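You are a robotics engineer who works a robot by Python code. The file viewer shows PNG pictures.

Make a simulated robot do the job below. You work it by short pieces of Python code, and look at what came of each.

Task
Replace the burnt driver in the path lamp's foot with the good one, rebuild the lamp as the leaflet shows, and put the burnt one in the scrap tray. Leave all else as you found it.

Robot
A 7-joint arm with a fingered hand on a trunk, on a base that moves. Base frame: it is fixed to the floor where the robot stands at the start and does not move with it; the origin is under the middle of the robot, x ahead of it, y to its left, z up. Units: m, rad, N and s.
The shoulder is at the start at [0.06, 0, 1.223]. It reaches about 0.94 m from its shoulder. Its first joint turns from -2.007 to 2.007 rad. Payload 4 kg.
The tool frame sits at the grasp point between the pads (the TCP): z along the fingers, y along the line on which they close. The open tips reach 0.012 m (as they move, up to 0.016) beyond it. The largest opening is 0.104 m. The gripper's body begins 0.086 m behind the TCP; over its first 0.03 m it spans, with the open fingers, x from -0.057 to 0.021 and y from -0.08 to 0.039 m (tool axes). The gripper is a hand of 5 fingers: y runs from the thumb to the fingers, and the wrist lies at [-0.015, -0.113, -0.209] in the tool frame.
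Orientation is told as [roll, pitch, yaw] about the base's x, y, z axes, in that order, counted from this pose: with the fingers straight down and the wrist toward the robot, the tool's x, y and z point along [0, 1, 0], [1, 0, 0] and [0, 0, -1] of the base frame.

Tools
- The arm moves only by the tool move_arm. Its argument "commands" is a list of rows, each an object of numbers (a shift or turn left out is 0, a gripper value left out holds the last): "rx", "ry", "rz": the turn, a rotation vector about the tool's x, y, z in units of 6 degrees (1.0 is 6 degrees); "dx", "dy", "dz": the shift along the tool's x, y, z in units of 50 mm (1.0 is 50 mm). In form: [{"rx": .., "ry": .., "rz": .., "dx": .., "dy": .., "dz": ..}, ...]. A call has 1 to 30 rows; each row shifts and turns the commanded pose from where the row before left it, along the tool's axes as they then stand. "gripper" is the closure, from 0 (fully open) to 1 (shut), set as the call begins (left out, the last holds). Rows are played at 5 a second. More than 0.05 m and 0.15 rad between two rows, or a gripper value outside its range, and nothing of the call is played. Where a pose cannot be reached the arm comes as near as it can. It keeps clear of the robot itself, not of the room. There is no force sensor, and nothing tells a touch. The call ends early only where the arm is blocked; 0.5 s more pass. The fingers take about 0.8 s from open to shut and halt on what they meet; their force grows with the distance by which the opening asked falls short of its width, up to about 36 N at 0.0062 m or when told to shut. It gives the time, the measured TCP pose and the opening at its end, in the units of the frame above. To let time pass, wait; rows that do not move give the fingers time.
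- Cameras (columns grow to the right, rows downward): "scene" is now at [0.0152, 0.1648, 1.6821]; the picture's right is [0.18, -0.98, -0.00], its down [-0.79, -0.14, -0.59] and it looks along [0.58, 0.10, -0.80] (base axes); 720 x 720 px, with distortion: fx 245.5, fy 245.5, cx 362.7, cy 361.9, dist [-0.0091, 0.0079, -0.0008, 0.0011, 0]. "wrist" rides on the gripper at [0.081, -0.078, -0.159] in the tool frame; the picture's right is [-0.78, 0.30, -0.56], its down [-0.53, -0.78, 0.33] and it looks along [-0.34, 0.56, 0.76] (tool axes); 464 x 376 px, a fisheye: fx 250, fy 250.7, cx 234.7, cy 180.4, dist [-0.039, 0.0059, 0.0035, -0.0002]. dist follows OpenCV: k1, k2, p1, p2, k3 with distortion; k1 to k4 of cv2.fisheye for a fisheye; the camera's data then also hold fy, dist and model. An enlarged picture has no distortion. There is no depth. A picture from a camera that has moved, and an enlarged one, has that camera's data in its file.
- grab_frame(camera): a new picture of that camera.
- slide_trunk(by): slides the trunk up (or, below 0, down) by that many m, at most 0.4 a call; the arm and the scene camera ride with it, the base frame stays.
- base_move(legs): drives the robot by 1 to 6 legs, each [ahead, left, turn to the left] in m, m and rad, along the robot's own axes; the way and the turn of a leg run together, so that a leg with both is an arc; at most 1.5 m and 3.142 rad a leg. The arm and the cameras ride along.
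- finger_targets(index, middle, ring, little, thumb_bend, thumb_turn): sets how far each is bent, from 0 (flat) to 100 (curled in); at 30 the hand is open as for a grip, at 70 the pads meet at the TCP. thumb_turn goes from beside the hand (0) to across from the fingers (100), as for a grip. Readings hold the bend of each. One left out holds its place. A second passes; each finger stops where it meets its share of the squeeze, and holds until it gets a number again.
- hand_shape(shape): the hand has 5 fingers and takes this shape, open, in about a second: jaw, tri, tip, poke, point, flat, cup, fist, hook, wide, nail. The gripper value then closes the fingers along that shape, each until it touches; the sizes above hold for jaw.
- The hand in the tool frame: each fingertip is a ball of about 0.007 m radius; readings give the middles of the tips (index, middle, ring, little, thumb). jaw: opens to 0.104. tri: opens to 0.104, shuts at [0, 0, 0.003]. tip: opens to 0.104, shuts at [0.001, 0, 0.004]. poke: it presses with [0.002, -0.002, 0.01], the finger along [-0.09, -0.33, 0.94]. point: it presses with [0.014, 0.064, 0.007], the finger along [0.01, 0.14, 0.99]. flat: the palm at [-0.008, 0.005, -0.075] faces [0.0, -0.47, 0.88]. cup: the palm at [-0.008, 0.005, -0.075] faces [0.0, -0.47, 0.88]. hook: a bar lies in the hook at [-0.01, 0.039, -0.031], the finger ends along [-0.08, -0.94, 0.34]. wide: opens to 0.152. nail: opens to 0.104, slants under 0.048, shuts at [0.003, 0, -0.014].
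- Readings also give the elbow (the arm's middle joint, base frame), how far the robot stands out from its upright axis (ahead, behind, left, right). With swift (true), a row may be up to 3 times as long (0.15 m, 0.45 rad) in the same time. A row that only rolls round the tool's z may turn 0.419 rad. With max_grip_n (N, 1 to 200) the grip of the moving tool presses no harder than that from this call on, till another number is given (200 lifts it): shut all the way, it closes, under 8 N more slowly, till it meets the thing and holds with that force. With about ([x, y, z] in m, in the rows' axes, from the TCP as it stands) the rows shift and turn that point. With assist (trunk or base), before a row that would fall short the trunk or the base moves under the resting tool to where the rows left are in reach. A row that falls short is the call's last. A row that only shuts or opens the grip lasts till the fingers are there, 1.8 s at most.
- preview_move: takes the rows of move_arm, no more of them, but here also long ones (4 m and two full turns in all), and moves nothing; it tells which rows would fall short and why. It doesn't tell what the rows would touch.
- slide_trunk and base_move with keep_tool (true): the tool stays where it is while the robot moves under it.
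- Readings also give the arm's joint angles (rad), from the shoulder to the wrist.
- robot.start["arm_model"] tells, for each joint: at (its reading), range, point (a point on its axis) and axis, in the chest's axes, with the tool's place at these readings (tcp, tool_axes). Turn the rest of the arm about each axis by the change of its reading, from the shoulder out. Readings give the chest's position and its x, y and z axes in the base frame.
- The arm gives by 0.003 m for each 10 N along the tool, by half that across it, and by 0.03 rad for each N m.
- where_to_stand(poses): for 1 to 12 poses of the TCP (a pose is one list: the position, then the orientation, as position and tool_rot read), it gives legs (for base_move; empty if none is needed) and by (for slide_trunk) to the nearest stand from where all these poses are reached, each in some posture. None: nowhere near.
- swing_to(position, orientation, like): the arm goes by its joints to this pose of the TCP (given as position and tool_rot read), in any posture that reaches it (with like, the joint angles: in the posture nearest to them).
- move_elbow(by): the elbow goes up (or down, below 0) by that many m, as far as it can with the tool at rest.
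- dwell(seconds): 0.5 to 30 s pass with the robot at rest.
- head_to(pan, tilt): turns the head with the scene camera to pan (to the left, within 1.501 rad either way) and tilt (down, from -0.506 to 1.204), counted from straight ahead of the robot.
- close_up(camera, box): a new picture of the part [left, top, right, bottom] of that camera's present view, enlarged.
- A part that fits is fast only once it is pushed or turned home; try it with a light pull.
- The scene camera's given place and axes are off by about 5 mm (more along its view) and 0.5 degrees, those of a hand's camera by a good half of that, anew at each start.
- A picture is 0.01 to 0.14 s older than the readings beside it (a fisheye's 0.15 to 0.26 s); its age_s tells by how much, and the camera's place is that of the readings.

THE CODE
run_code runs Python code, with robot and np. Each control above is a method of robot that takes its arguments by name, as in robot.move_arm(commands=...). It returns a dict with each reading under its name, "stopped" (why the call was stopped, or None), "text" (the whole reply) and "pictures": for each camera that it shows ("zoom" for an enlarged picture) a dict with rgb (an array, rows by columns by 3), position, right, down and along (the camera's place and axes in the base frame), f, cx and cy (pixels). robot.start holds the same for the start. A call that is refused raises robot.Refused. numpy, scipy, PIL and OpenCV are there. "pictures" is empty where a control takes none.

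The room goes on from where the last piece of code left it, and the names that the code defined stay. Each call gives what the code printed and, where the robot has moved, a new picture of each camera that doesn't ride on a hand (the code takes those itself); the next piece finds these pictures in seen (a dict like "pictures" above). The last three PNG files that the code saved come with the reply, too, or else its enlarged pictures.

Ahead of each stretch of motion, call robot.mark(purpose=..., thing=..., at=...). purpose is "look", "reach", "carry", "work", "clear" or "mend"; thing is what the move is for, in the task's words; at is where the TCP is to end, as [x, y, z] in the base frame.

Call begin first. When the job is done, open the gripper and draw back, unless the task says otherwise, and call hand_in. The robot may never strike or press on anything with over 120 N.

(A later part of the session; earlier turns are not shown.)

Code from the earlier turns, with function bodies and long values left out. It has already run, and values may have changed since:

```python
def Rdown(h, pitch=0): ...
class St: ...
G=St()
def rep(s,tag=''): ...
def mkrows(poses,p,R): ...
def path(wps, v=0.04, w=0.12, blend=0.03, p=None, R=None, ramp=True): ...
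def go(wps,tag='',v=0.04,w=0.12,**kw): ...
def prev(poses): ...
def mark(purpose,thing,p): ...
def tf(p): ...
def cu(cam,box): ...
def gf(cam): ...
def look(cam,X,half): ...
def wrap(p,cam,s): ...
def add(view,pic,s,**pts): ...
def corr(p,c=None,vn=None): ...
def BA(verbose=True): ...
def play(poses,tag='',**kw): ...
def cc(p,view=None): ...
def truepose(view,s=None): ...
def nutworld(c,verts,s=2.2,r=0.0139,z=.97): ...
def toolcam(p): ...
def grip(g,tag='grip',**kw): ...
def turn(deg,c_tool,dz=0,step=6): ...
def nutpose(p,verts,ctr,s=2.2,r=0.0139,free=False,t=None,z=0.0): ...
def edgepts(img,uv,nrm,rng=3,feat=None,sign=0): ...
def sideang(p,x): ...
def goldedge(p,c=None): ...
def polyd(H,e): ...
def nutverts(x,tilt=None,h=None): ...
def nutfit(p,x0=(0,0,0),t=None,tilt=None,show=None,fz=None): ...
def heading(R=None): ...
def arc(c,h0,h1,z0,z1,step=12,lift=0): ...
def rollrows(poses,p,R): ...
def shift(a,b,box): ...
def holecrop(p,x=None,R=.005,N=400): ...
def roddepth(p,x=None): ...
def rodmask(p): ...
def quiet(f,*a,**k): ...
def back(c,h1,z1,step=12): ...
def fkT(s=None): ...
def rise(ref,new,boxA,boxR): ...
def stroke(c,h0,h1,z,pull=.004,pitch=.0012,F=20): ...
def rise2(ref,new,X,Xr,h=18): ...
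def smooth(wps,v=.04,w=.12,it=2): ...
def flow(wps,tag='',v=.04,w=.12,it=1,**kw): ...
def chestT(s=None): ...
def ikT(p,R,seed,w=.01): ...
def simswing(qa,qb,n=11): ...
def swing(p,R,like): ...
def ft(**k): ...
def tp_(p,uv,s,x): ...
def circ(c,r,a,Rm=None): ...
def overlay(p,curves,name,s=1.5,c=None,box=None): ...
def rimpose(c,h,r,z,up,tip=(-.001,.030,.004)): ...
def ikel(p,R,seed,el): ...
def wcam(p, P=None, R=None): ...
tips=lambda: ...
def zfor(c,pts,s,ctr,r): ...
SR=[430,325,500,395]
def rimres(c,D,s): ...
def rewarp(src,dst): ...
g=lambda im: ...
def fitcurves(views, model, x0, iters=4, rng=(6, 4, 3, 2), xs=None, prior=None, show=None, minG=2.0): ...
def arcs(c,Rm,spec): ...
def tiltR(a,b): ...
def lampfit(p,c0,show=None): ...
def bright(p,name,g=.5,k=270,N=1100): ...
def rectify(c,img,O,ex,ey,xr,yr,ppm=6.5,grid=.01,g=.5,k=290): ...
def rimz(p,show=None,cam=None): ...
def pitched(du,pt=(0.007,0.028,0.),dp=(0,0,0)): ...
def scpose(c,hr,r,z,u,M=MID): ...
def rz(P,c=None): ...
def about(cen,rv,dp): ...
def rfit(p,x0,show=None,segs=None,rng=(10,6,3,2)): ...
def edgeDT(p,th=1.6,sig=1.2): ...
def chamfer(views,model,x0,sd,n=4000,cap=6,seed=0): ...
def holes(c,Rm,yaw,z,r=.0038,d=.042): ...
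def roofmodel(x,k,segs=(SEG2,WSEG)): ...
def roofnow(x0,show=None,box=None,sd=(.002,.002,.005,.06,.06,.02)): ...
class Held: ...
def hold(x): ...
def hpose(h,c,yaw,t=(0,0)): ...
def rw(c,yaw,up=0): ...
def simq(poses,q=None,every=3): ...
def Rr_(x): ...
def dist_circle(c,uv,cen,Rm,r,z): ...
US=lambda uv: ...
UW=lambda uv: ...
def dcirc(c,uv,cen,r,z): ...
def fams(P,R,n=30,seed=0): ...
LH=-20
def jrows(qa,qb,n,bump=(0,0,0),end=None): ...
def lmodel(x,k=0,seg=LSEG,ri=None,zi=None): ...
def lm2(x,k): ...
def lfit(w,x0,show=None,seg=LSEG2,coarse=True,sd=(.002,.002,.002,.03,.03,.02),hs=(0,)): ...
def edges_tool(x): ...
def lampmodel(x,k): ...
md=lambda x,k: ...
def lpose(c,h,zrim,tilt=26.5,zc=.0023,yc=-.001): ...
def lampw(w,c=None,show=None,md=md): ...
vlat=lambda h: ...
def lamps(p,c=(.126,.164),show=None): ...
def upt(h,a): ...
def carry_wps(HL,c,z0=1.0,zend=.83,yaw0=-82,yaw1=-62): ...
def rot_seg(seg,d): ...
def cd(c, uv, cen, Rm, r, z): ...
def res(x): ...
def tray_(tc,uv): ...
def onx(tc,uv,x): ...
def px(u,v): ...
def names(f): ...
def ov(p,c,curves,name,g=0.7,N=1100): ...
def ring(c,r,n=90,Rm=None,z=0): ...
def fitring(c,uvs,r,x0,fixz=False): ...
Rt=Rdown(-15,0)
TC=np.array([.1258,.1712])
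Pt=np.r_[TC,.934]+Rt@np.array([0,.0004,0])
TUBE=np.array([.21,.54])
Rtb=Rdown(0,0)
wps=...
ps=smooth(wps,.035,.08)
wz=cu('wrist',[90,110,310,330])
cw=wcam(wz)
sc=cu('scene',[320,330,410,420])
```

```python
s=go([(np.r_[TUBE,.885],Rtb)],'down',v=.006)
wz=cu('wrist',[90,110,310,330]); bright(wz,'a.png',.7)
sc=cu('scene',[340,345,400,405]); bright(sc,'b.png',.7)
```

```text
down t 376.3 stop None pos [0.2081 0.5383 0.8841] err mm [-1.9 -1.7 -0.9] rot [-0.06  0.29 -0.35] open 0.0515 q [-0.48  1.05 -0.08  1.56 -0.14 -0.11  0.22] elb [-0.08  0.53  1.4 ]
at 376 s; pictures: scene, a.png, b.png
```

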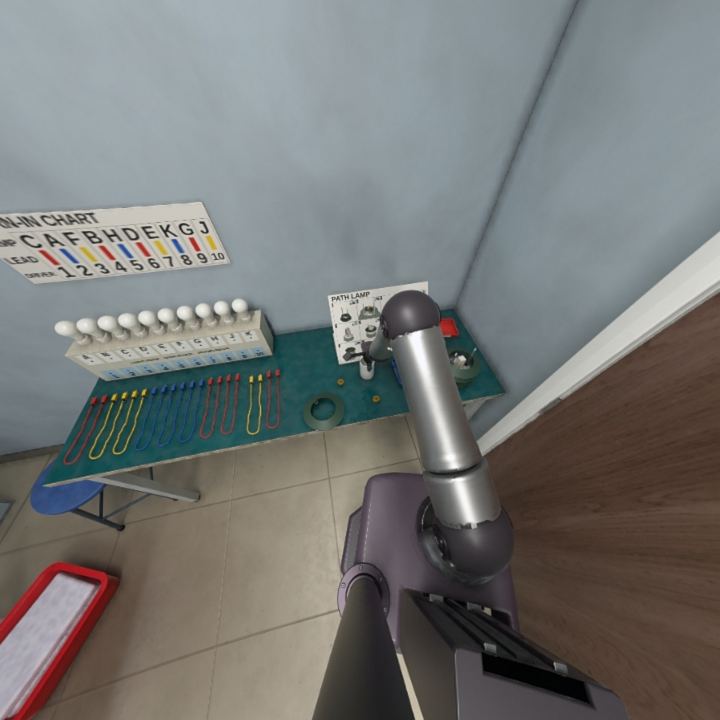

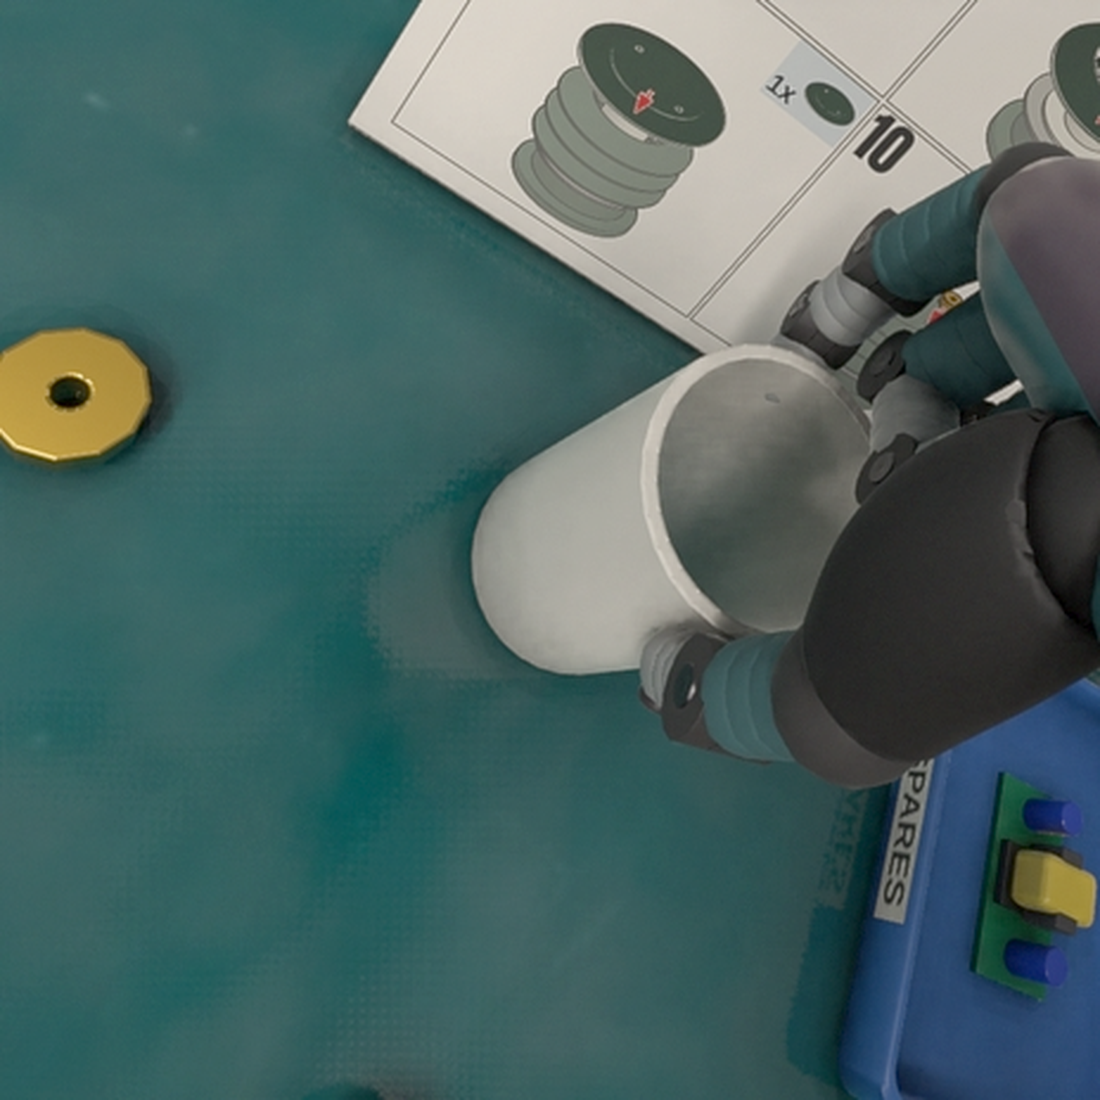

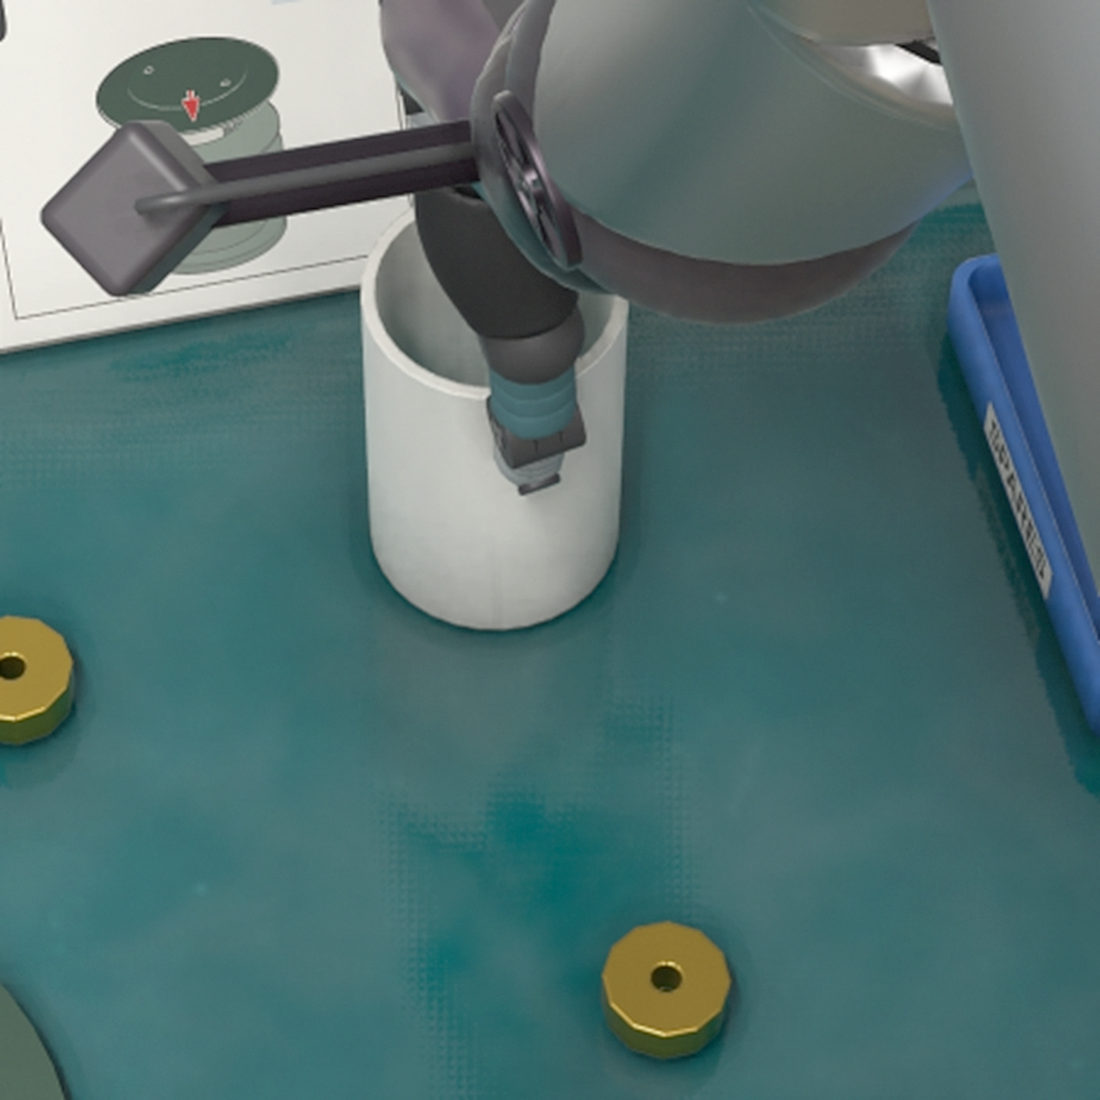

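```python
TUBE_P=G.p.copy(); TUBE_R=G.R.copy()
mark('clear','tube',np.r_[TUBE,.94])
P0=G.p.copy()
s=play([(P0,Rtb),(P0,Rtb)]+path([(np.r_[TUBE+[-.003,0],.935],Rtb)],.02,.1),'let go',gripper=.25)
LC=np.array([.1258,.1725])
Pg,Rg=lpose(LC,-20,.8907,20,-.014,.0015)
mark('reach','second louvre',Pg)
wps=[(np.array([.16,.48,.975]),Rdown(-4,4)),(np.array([.07,.28,.99]),Rdown(-16,16)),(Pg+[-.003,.003,.085],Rg),(Pg+[0,0,.05],Rg)]
ps=smooth(wps,.04,.1)
s=play(ps,'to louvre 2',gripper=.45)
wz=cu('wrist',[120,90,320,290])
xa=lfit(wz,np.r_[LC,.8907,0,0,np.radians(-83.6)],show='a.png')
sc=cu('scene',[330,300,520,440]); bright(sc,'b.png',.8)
print(s['fingertips'])
```

```text
let go t 378.7 stop None pos [0.207  0.5386 0.9326] err mm [-0.  -1.4 -2.4] rot [-0.06  0.17 -0.35] open 0.0788 q [-0.46  0.93 -0.06  1.61 -0.15 -0.04  0.22] elb [-0.11  0.53  1.43]
to louvre 2 t 382.3 stop None pos [0.0674 0.1921 0.9382] err mm [-1.2 -1.2  1.3] rot [-0.22  0.33 -0.01] open 0.0568 q [ 0.28  0.94 -0.11  1.9  -0.55 -0.75  0.28] elb [-0.16  0.33  1.43]
chamfer [np.float64(0.4), np.float64(0.4), np.float64(0.4), np.float64(0.4), np.float64(0.4), np.float64(0.41)]
fit n 131 med 0.15
  louvre [0.1269 0.1723 0.8873] [  0.    -0.82 -83.57]
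[[-0.0002, 0.0349, 0.0044], [-0.0086, -0.0042, -0.047], [-0.0247, -0.0068, -0.0558], [-0.0363, -0.0082, -0.0624], [0.0005, -0.0372, 0.0032]]
at 382 s; pictures: scene, a.png, b.png
```

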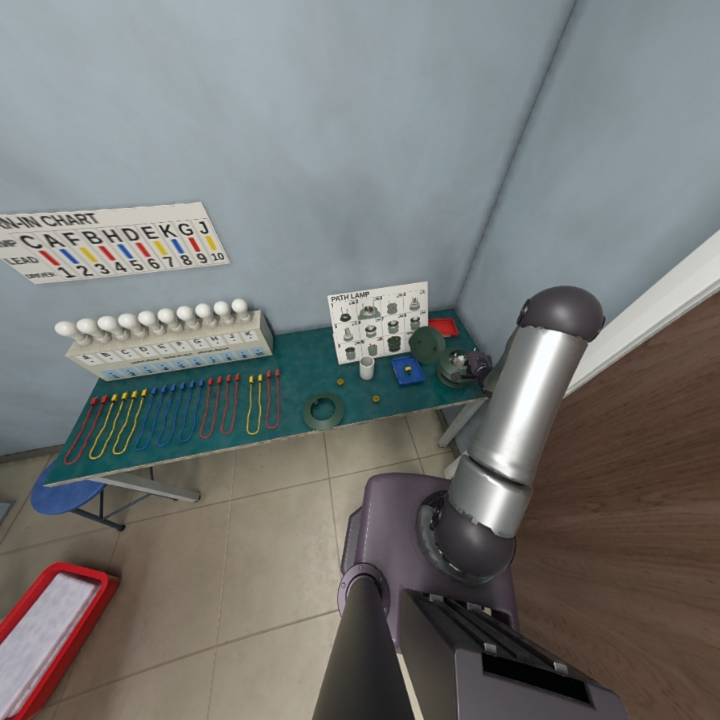

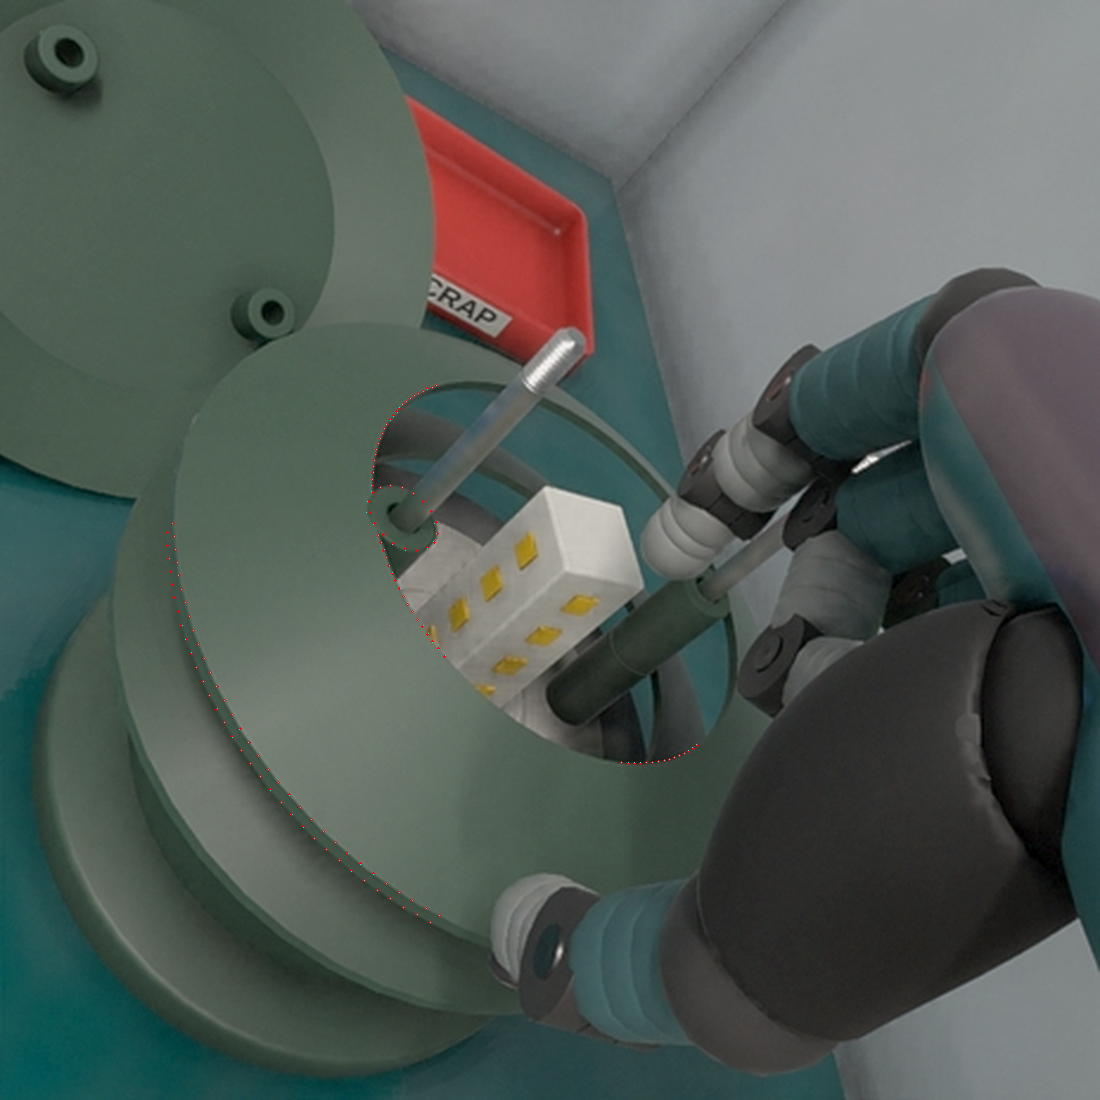

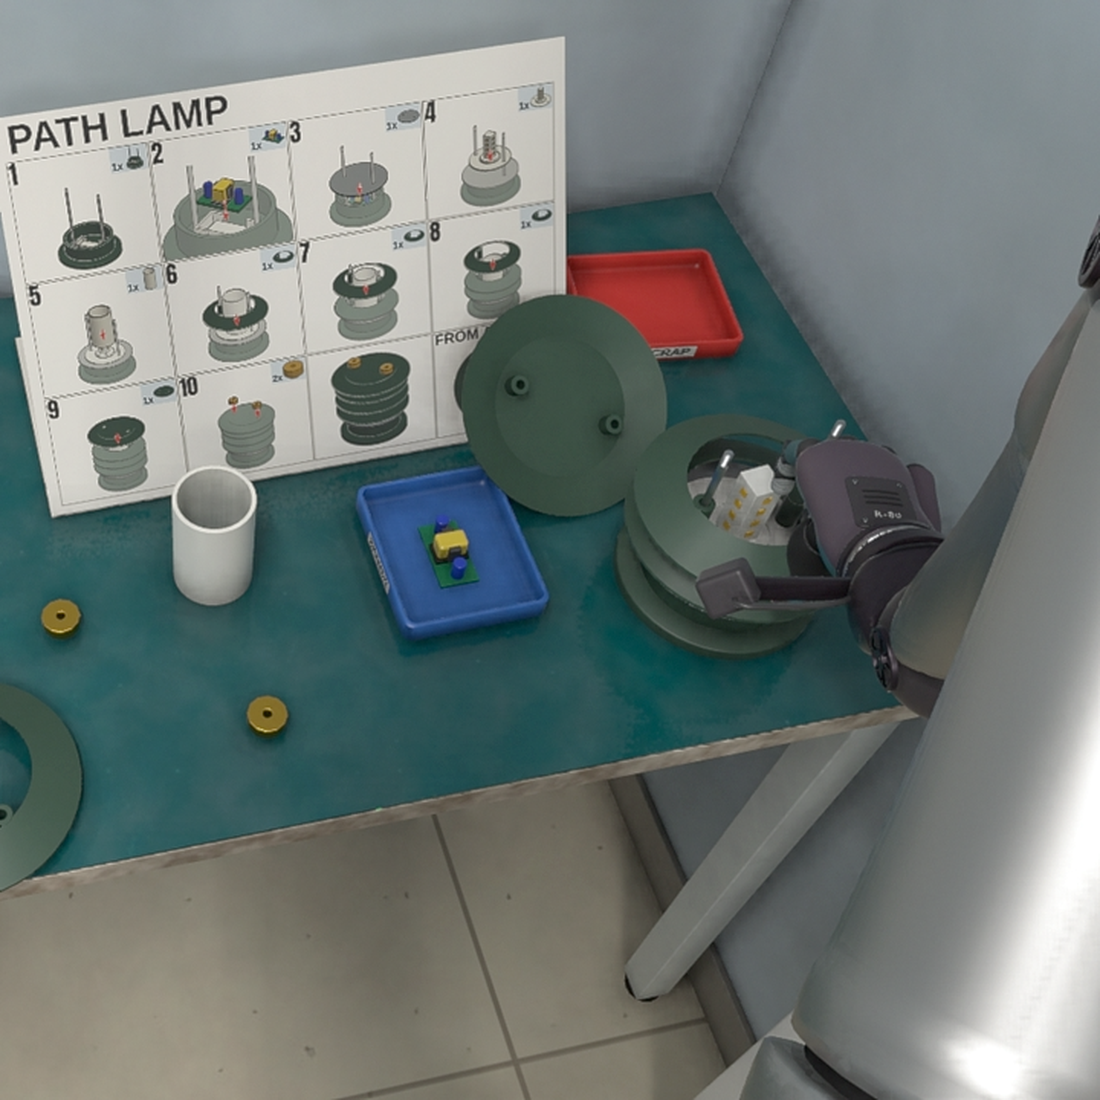

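```python
Pg,Rg=lpose(xa[:2],-20,xa[2],20,-.014,.0015)
s=go([(Pg+[-.001,0,.02],Rg),(Pg,Rg)],'down',v=.012)
wz=cu('wrist',[120,90,320,290])
xb=lfit(wz,xa,show='a.png',coarse=False)
print(edges_tool(xb))
```

```text
down t 384.0 stop None pos [0.0686 0.1925 0.8841] err mm [-1.1 -0.6  0.6] rot [-0.22  0.33 -0.01] open 0.0568 q [ 0.28  1.1  -0.11  1.83 -0.49 -0.83  0.22] elb [-0.14  0.32  1.38]
fit n 132 med 0.28
  louvre [0.1251 0.1725 0.8873] [  0.71   0.87 -84.55]
[[-0.0004 -0.0178 -0.0121]
 [-0.0004 -0.0167 -0.0149]
 [-0.0005  0.0177 -0.0164]
 [-0.0005  0.0188 -0.0192]]
at 384 s; pictures: scene, a.png
```

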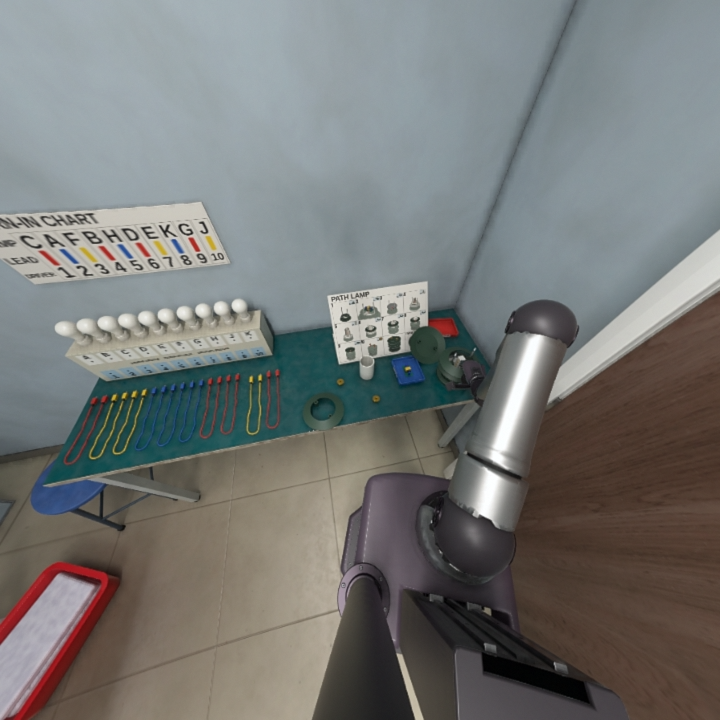

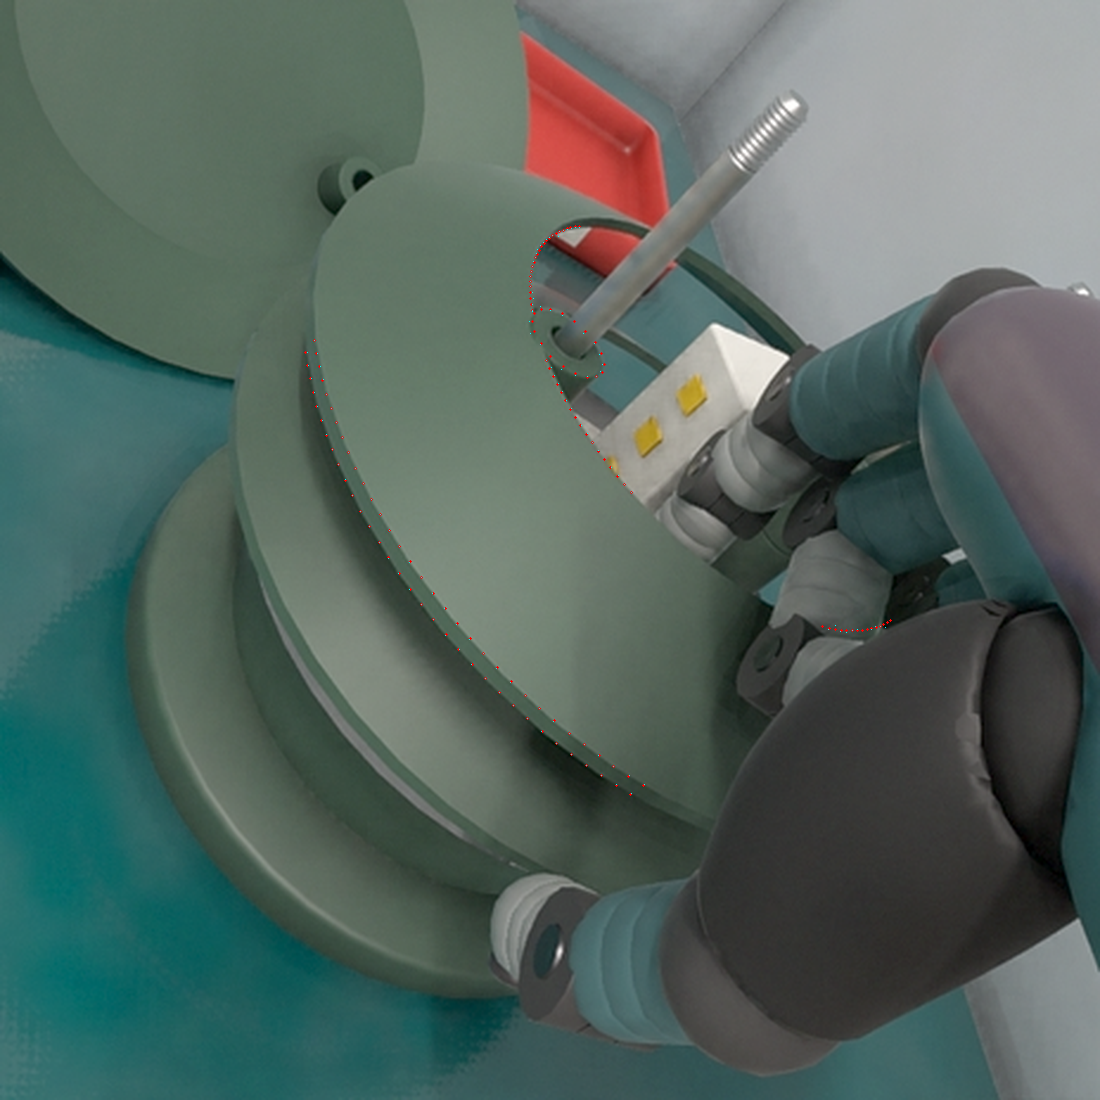

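```python
SEGD=[(0.08,0,95,165,0),(0.08,0.003,80,165,0),(0.0484,0.0197,102,150,0),(0.0484,0.0197,20,85,0)]
xb=lfit(wz,xa,seg=SEGD,coarse=False); print(edges_tool(xb))
s=grip(1.0,max_grip_n=12)
wz=cu('wrist',[120,90,320,290])
xc=lfit(wz,xb,seg=SEGD,show='a.png'); print(edges_tool(xc))
sc=cu('scene',SR); bright(sc,'b.png',.6)
```

```text
fit n 140 med 0.11
  louvre [0.1263 0.1722 0.8883] [ -0.07  -0.37 -82.59]
[[-0.0002 -0.017  -0.0108]
 [-0.0002 -0.016  -0.0136]
 [-0.0003  0.0184 -0.0159]
 [-0.0003  0.0194 -0.0187]]
grip t 386.5 stop None pos [0.0693 0.191  0.8825] err mm [-0.4 -2.1 -1. ] rot [-0.22  0.33 -0.07] open 0.0171 q [ 0.27  1.09 -0.11  1.82 -0.48 -0.83  0.22] elb [-0.14  0.32  1.38]
   tips [[0.0022, 0.0102, 0.0029], [-0.0076, -0.0039, -0.0522], [-0.0244, -0.0071, -0.0611], [-0.0366, -0.0076, -0.0661], [0.001, -0.0144, 0.0024]] [70.0, 97.0, 99.0, 100.0, 62.0, 100.0]
chamfer [np.float64(0.55), np.float64(0.56), np.float64(0.57), np.float64(0.57), np.float64(0.57), np.float64(0.73)]
fit n 136 med 0.13
  louvre [0.1238 0.1736 0.8908] [ -0.93   0.93 -83.15]
[[ 0.0002 -0.0184 -0.0153]
 [ 0.0002 -0.0174 -0.0181]
 [ 0.0005  0.017  -0.0199]
 [ 0.0006  0.0181 -0.0227]]
at 387 s; pictures: scene, a.png, b.png
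```

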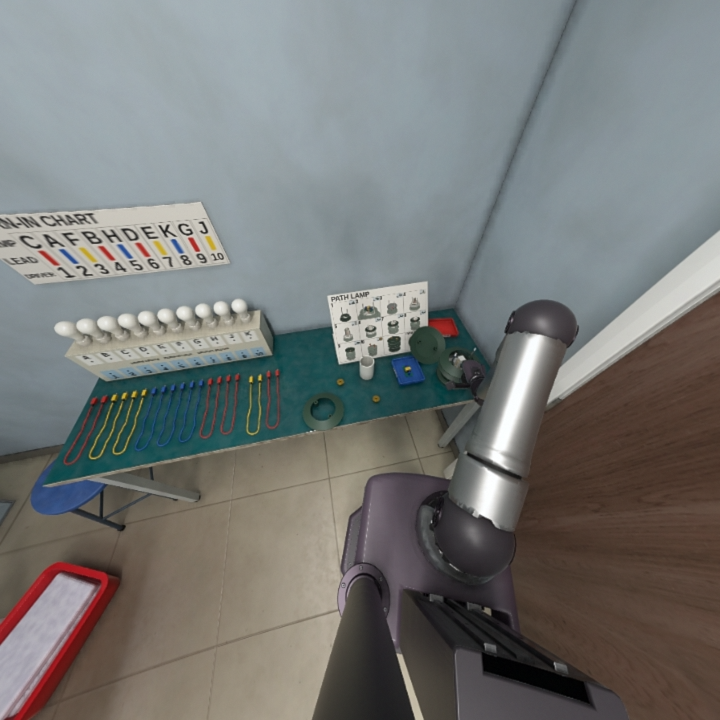

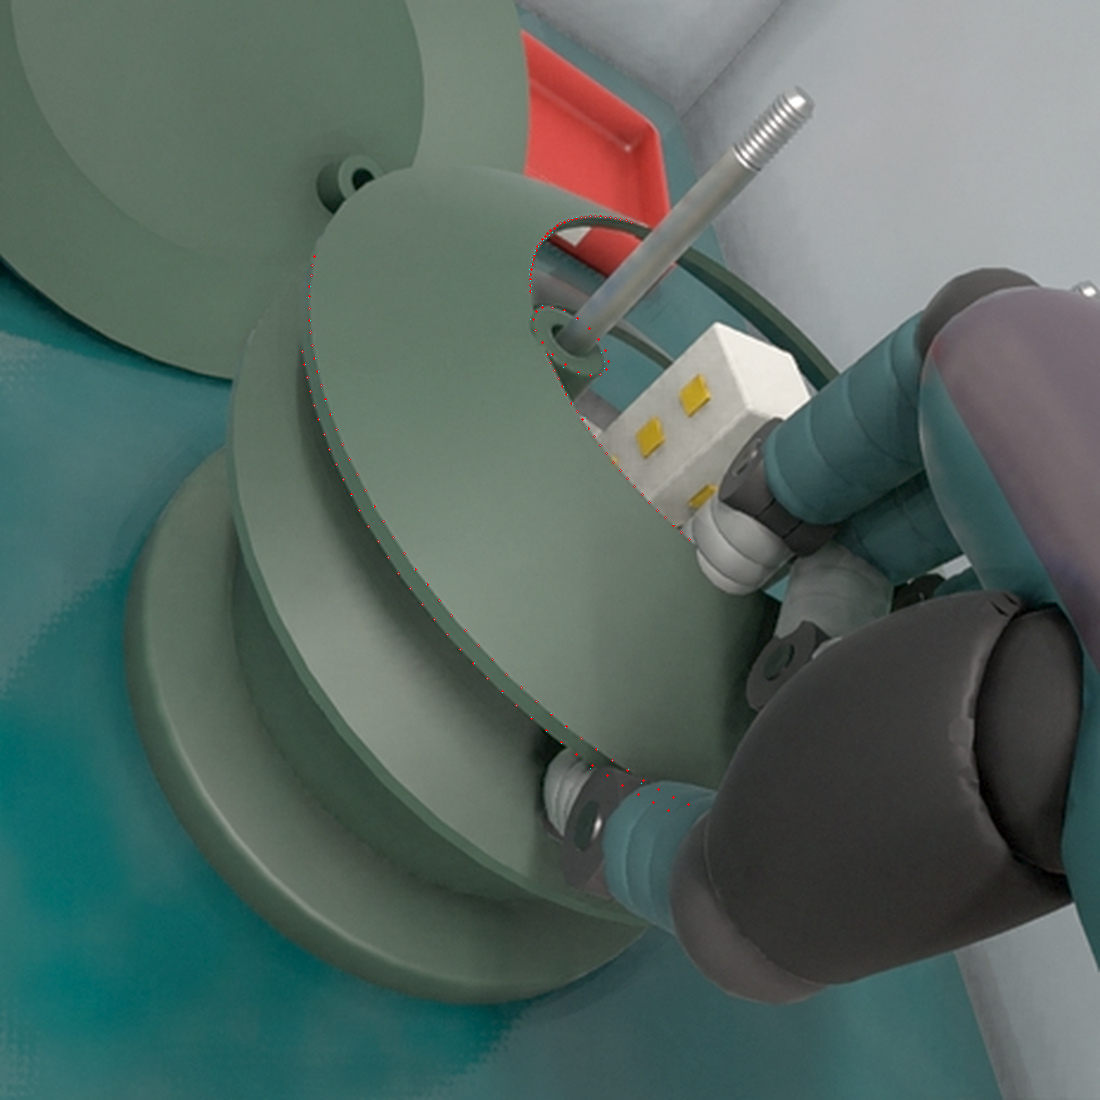

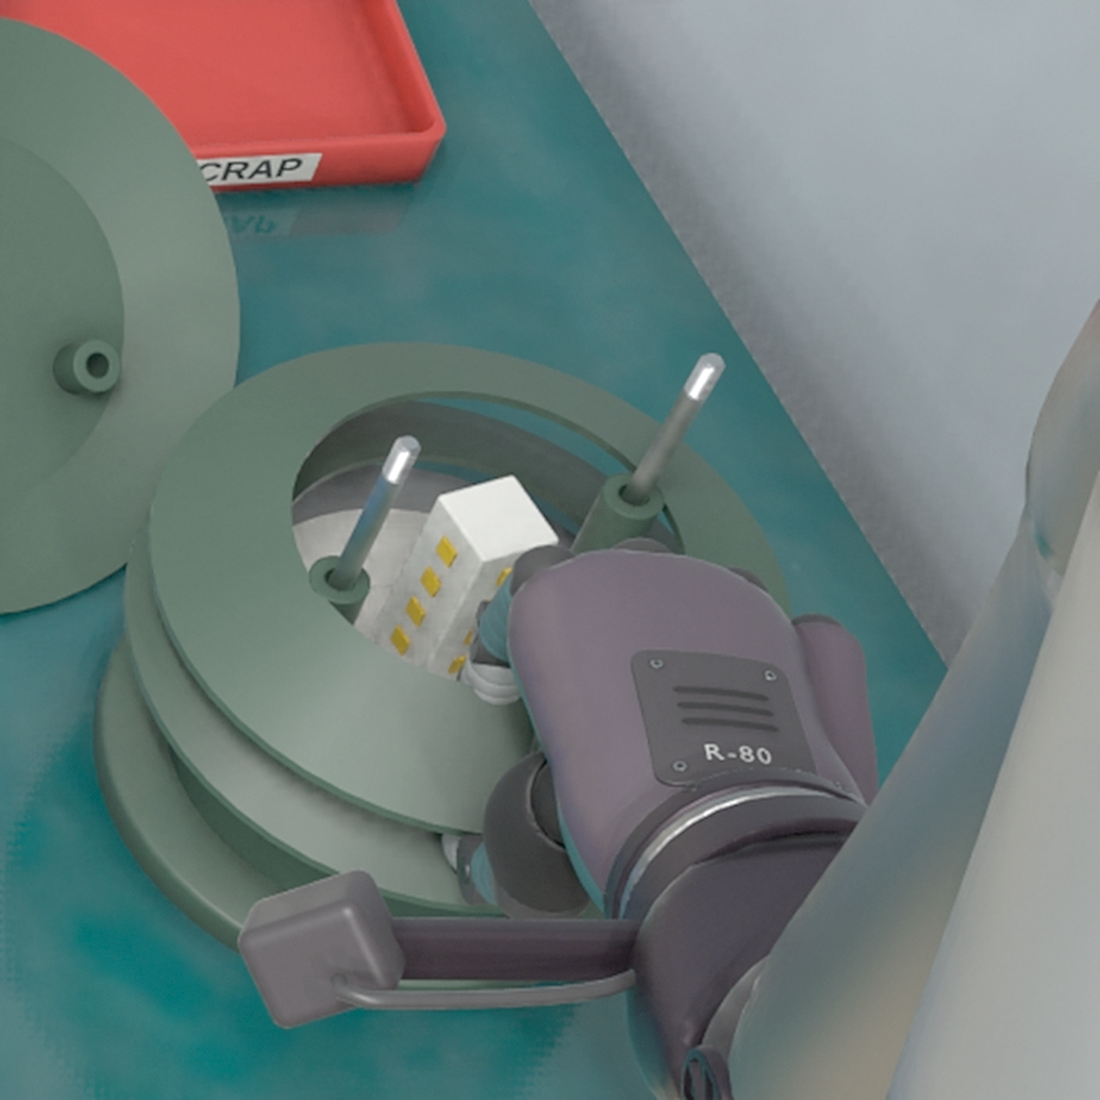

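```python
HL=hold(xc)
print(upt(LH,1.5), hpose(HL,xc[:3],np.degrees(xc[5]),np.degrees(xc[3:5]))[0]-G.p)
def tiltof(R): return np.degrees(np.arcsin(R[2,1])),np.degrees(np.arcsin(R[2,0]))
LC=np.array([.1255,.1725]); LY=-83.3
P1,R1=hpose(HL,np.r_[LC,.899],LY,upt(LH,1.5)); print(P1,tiltof(R1))
assert np.linalg.norm(P1-G.p)<.013 and 20<tiltof(R1)[0]<24
mark('carry','second louvre',[-.015,.535,.81])
def lstep(c,a,x0,tag='lift',v=.005,yaw=None,show='a.png'):
    P1,R1=hpose(HL,c,LY if yaw is None else yaw,upt(LH,a))
    go([(P1,R1)],tag,v=v,w=.03)
    wz=cu('wrist',[120,90,320,290])
    x0=np.r_[c,0,0,np.radians(LY if yaw is None else yaw)]
    x=lfit(wz,x0,seg=SEGD,show=show); print(np.round(edges_tool(x),4)[[0,2]],tiltof(G.R))
    return x
xd=lstep(np.r_[LC,.899],1.5,xc)
sc=cu('scene',SR); bright(sc,'b.png',.6)
```

```text
(np.float64(-0.5130302149885031), np.float64(-1.4095389311788626)) [0. 0. 0.]
[0.0719 0.1922 0.8896] (np.float64(22.05406382051583), np.float64(1.192965501381456))
lift t 387.6 stop None pos [0.072  0.1898 0.8877] err mm [ 0.1 -2.4 -1.9] rot [ 0.06  0.52 -0.21] open 0.0152 q [ 0.29  1.1  -0.1   1.83 -0.49 -0.86  0.23] elb [-0.15  0.31  1.38]
chamfer [np.float64(0.48), np.float64(0.48), np.float64(0.5), np.float64(0.52), np.float64(0.75), np.float64(0.77)]
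fit n 135 med 0.13
  louvre [0.1239 0.1728 0.895 ] [ -0.56   2.66 -81.61]
[[ 0.0006 -0.0194 -0.017 ]
 [ 0.001   0.0163 -0.0192]] (np.float64(22.054063820515836), np.float64(1.1929655013814586))
at 388 s; pictures: scene, a.png, b.png
```

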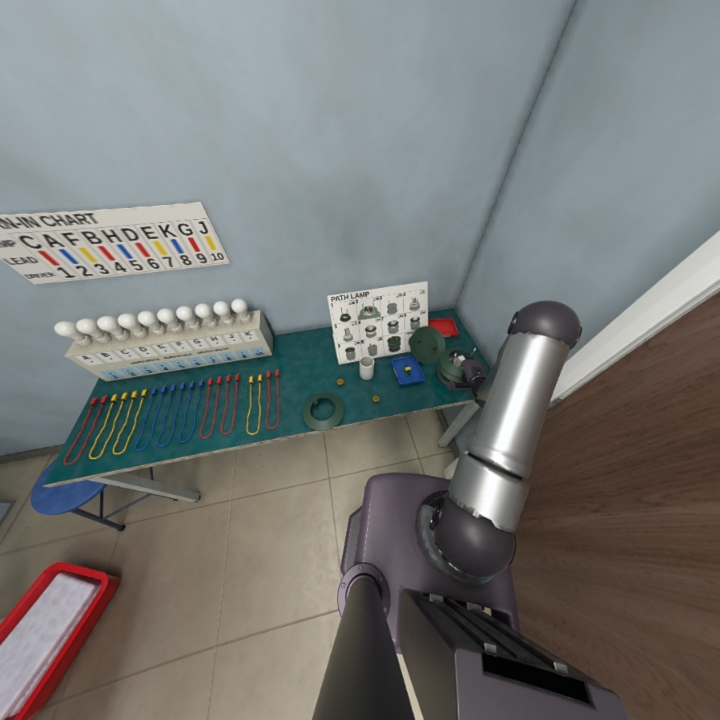

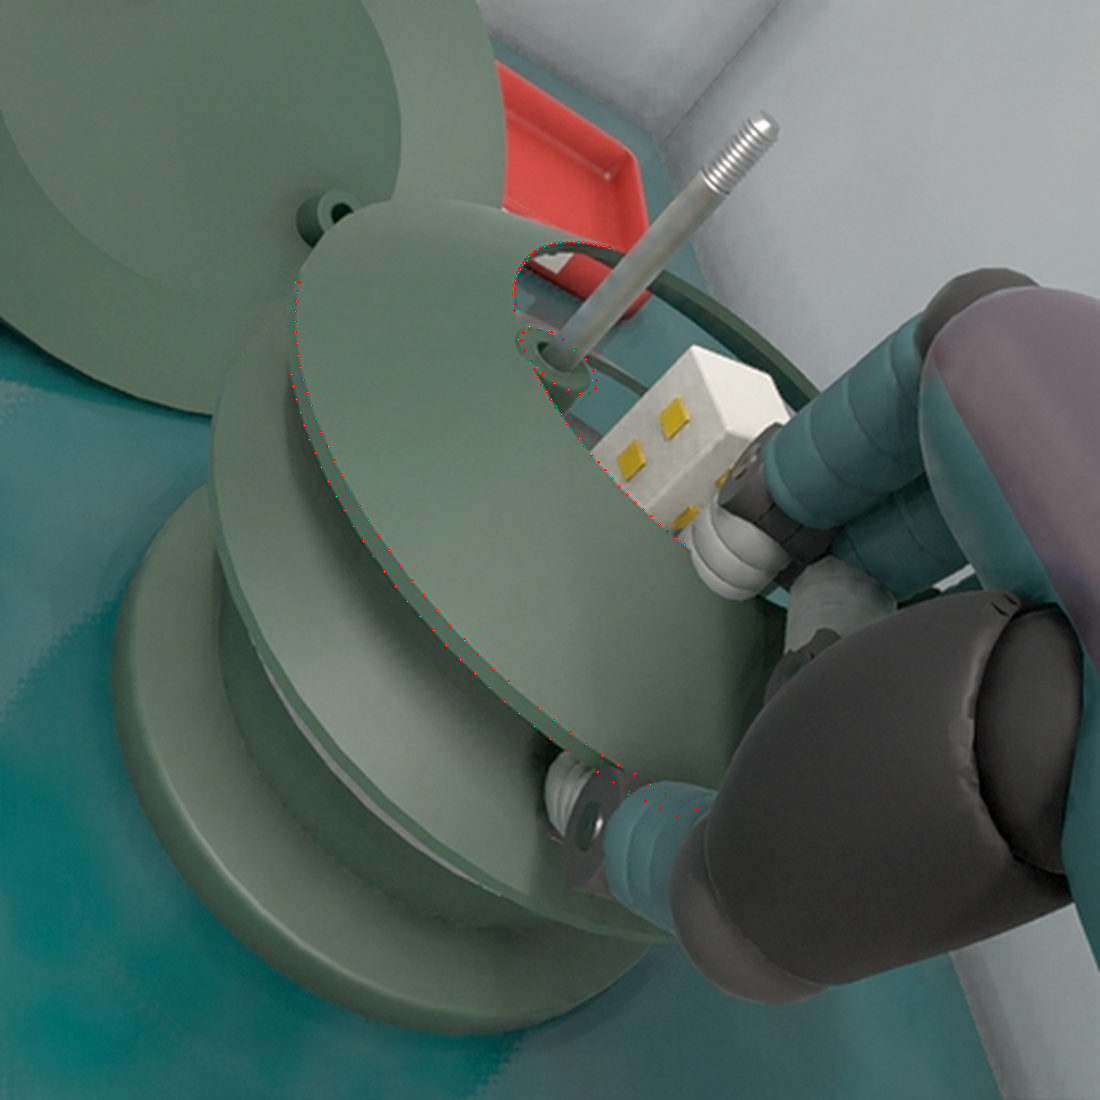

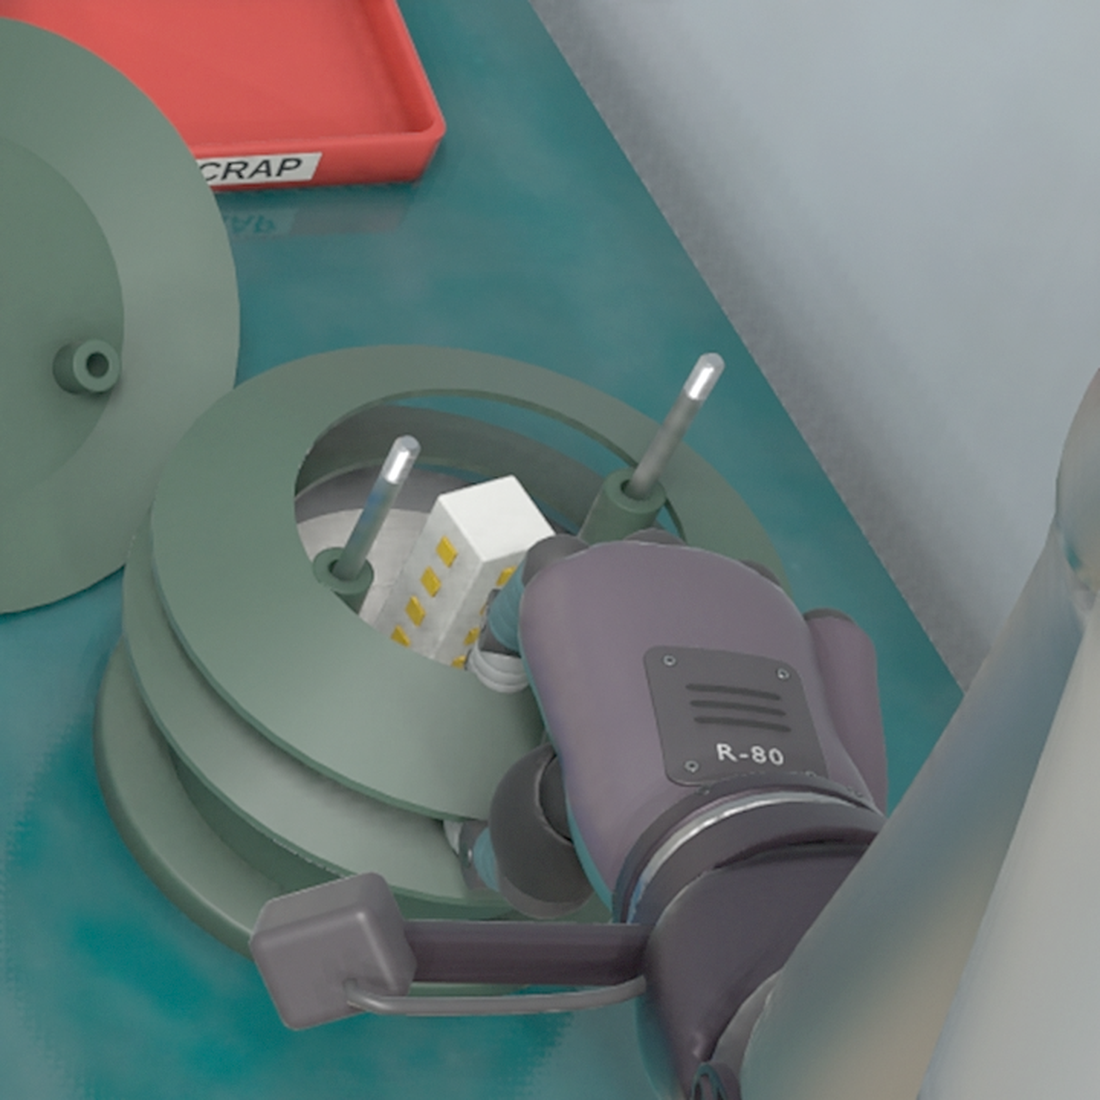

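```python
HL=hold(xd); LY=-82.3
xe=lstep(np.r_[LC,.902],2.5,xd)
print(G.s['fingertips'],G.s['bend'])
sc=cu('scene',SR); bright(sc,'b.png',.6)
```

```text
lift t 389.0 stop None pos [0.0723 0.1913 0.8926] err mm [-2.  -1.2  0.5] rot [ 0.25  0.35 -0.18] open 0.0154 q [ 0.32  1.13 -0.09  1.84 -0.48 -0.98  0.22] elb [-0.14  0.3   1.37]
chamfer [np.float64(0.48), np.float64(0.48), np.float64(0.49), np.float64(0.49), np.float64(0.49), np.float64(0.58)]
fit n 141 med 0.15
  louvre [0.1247 0.1732 0.902 ] [ -1.09  -1.66 -83.25]
[[ 0.0018 -0.02   -0.0181]
 [ 0.0021  0.0157 -0.02  ]] (np.float64(26.83556167337795), np.float64(2.6583518682627463))
[[0.0014, 0.009, 0.0039], [-0.0082, -0.0016, -0.0584], [-0.0247, -0.0052, -0.0645], [-0.0369, -0.0057, -0.0712], [0.0001, -0.0158, 0.0019]] [69.0, 100.0, 100.0, 100.0, 62.0, 100.0]
at 389 s; pictures: scene, a.png, b.png
```

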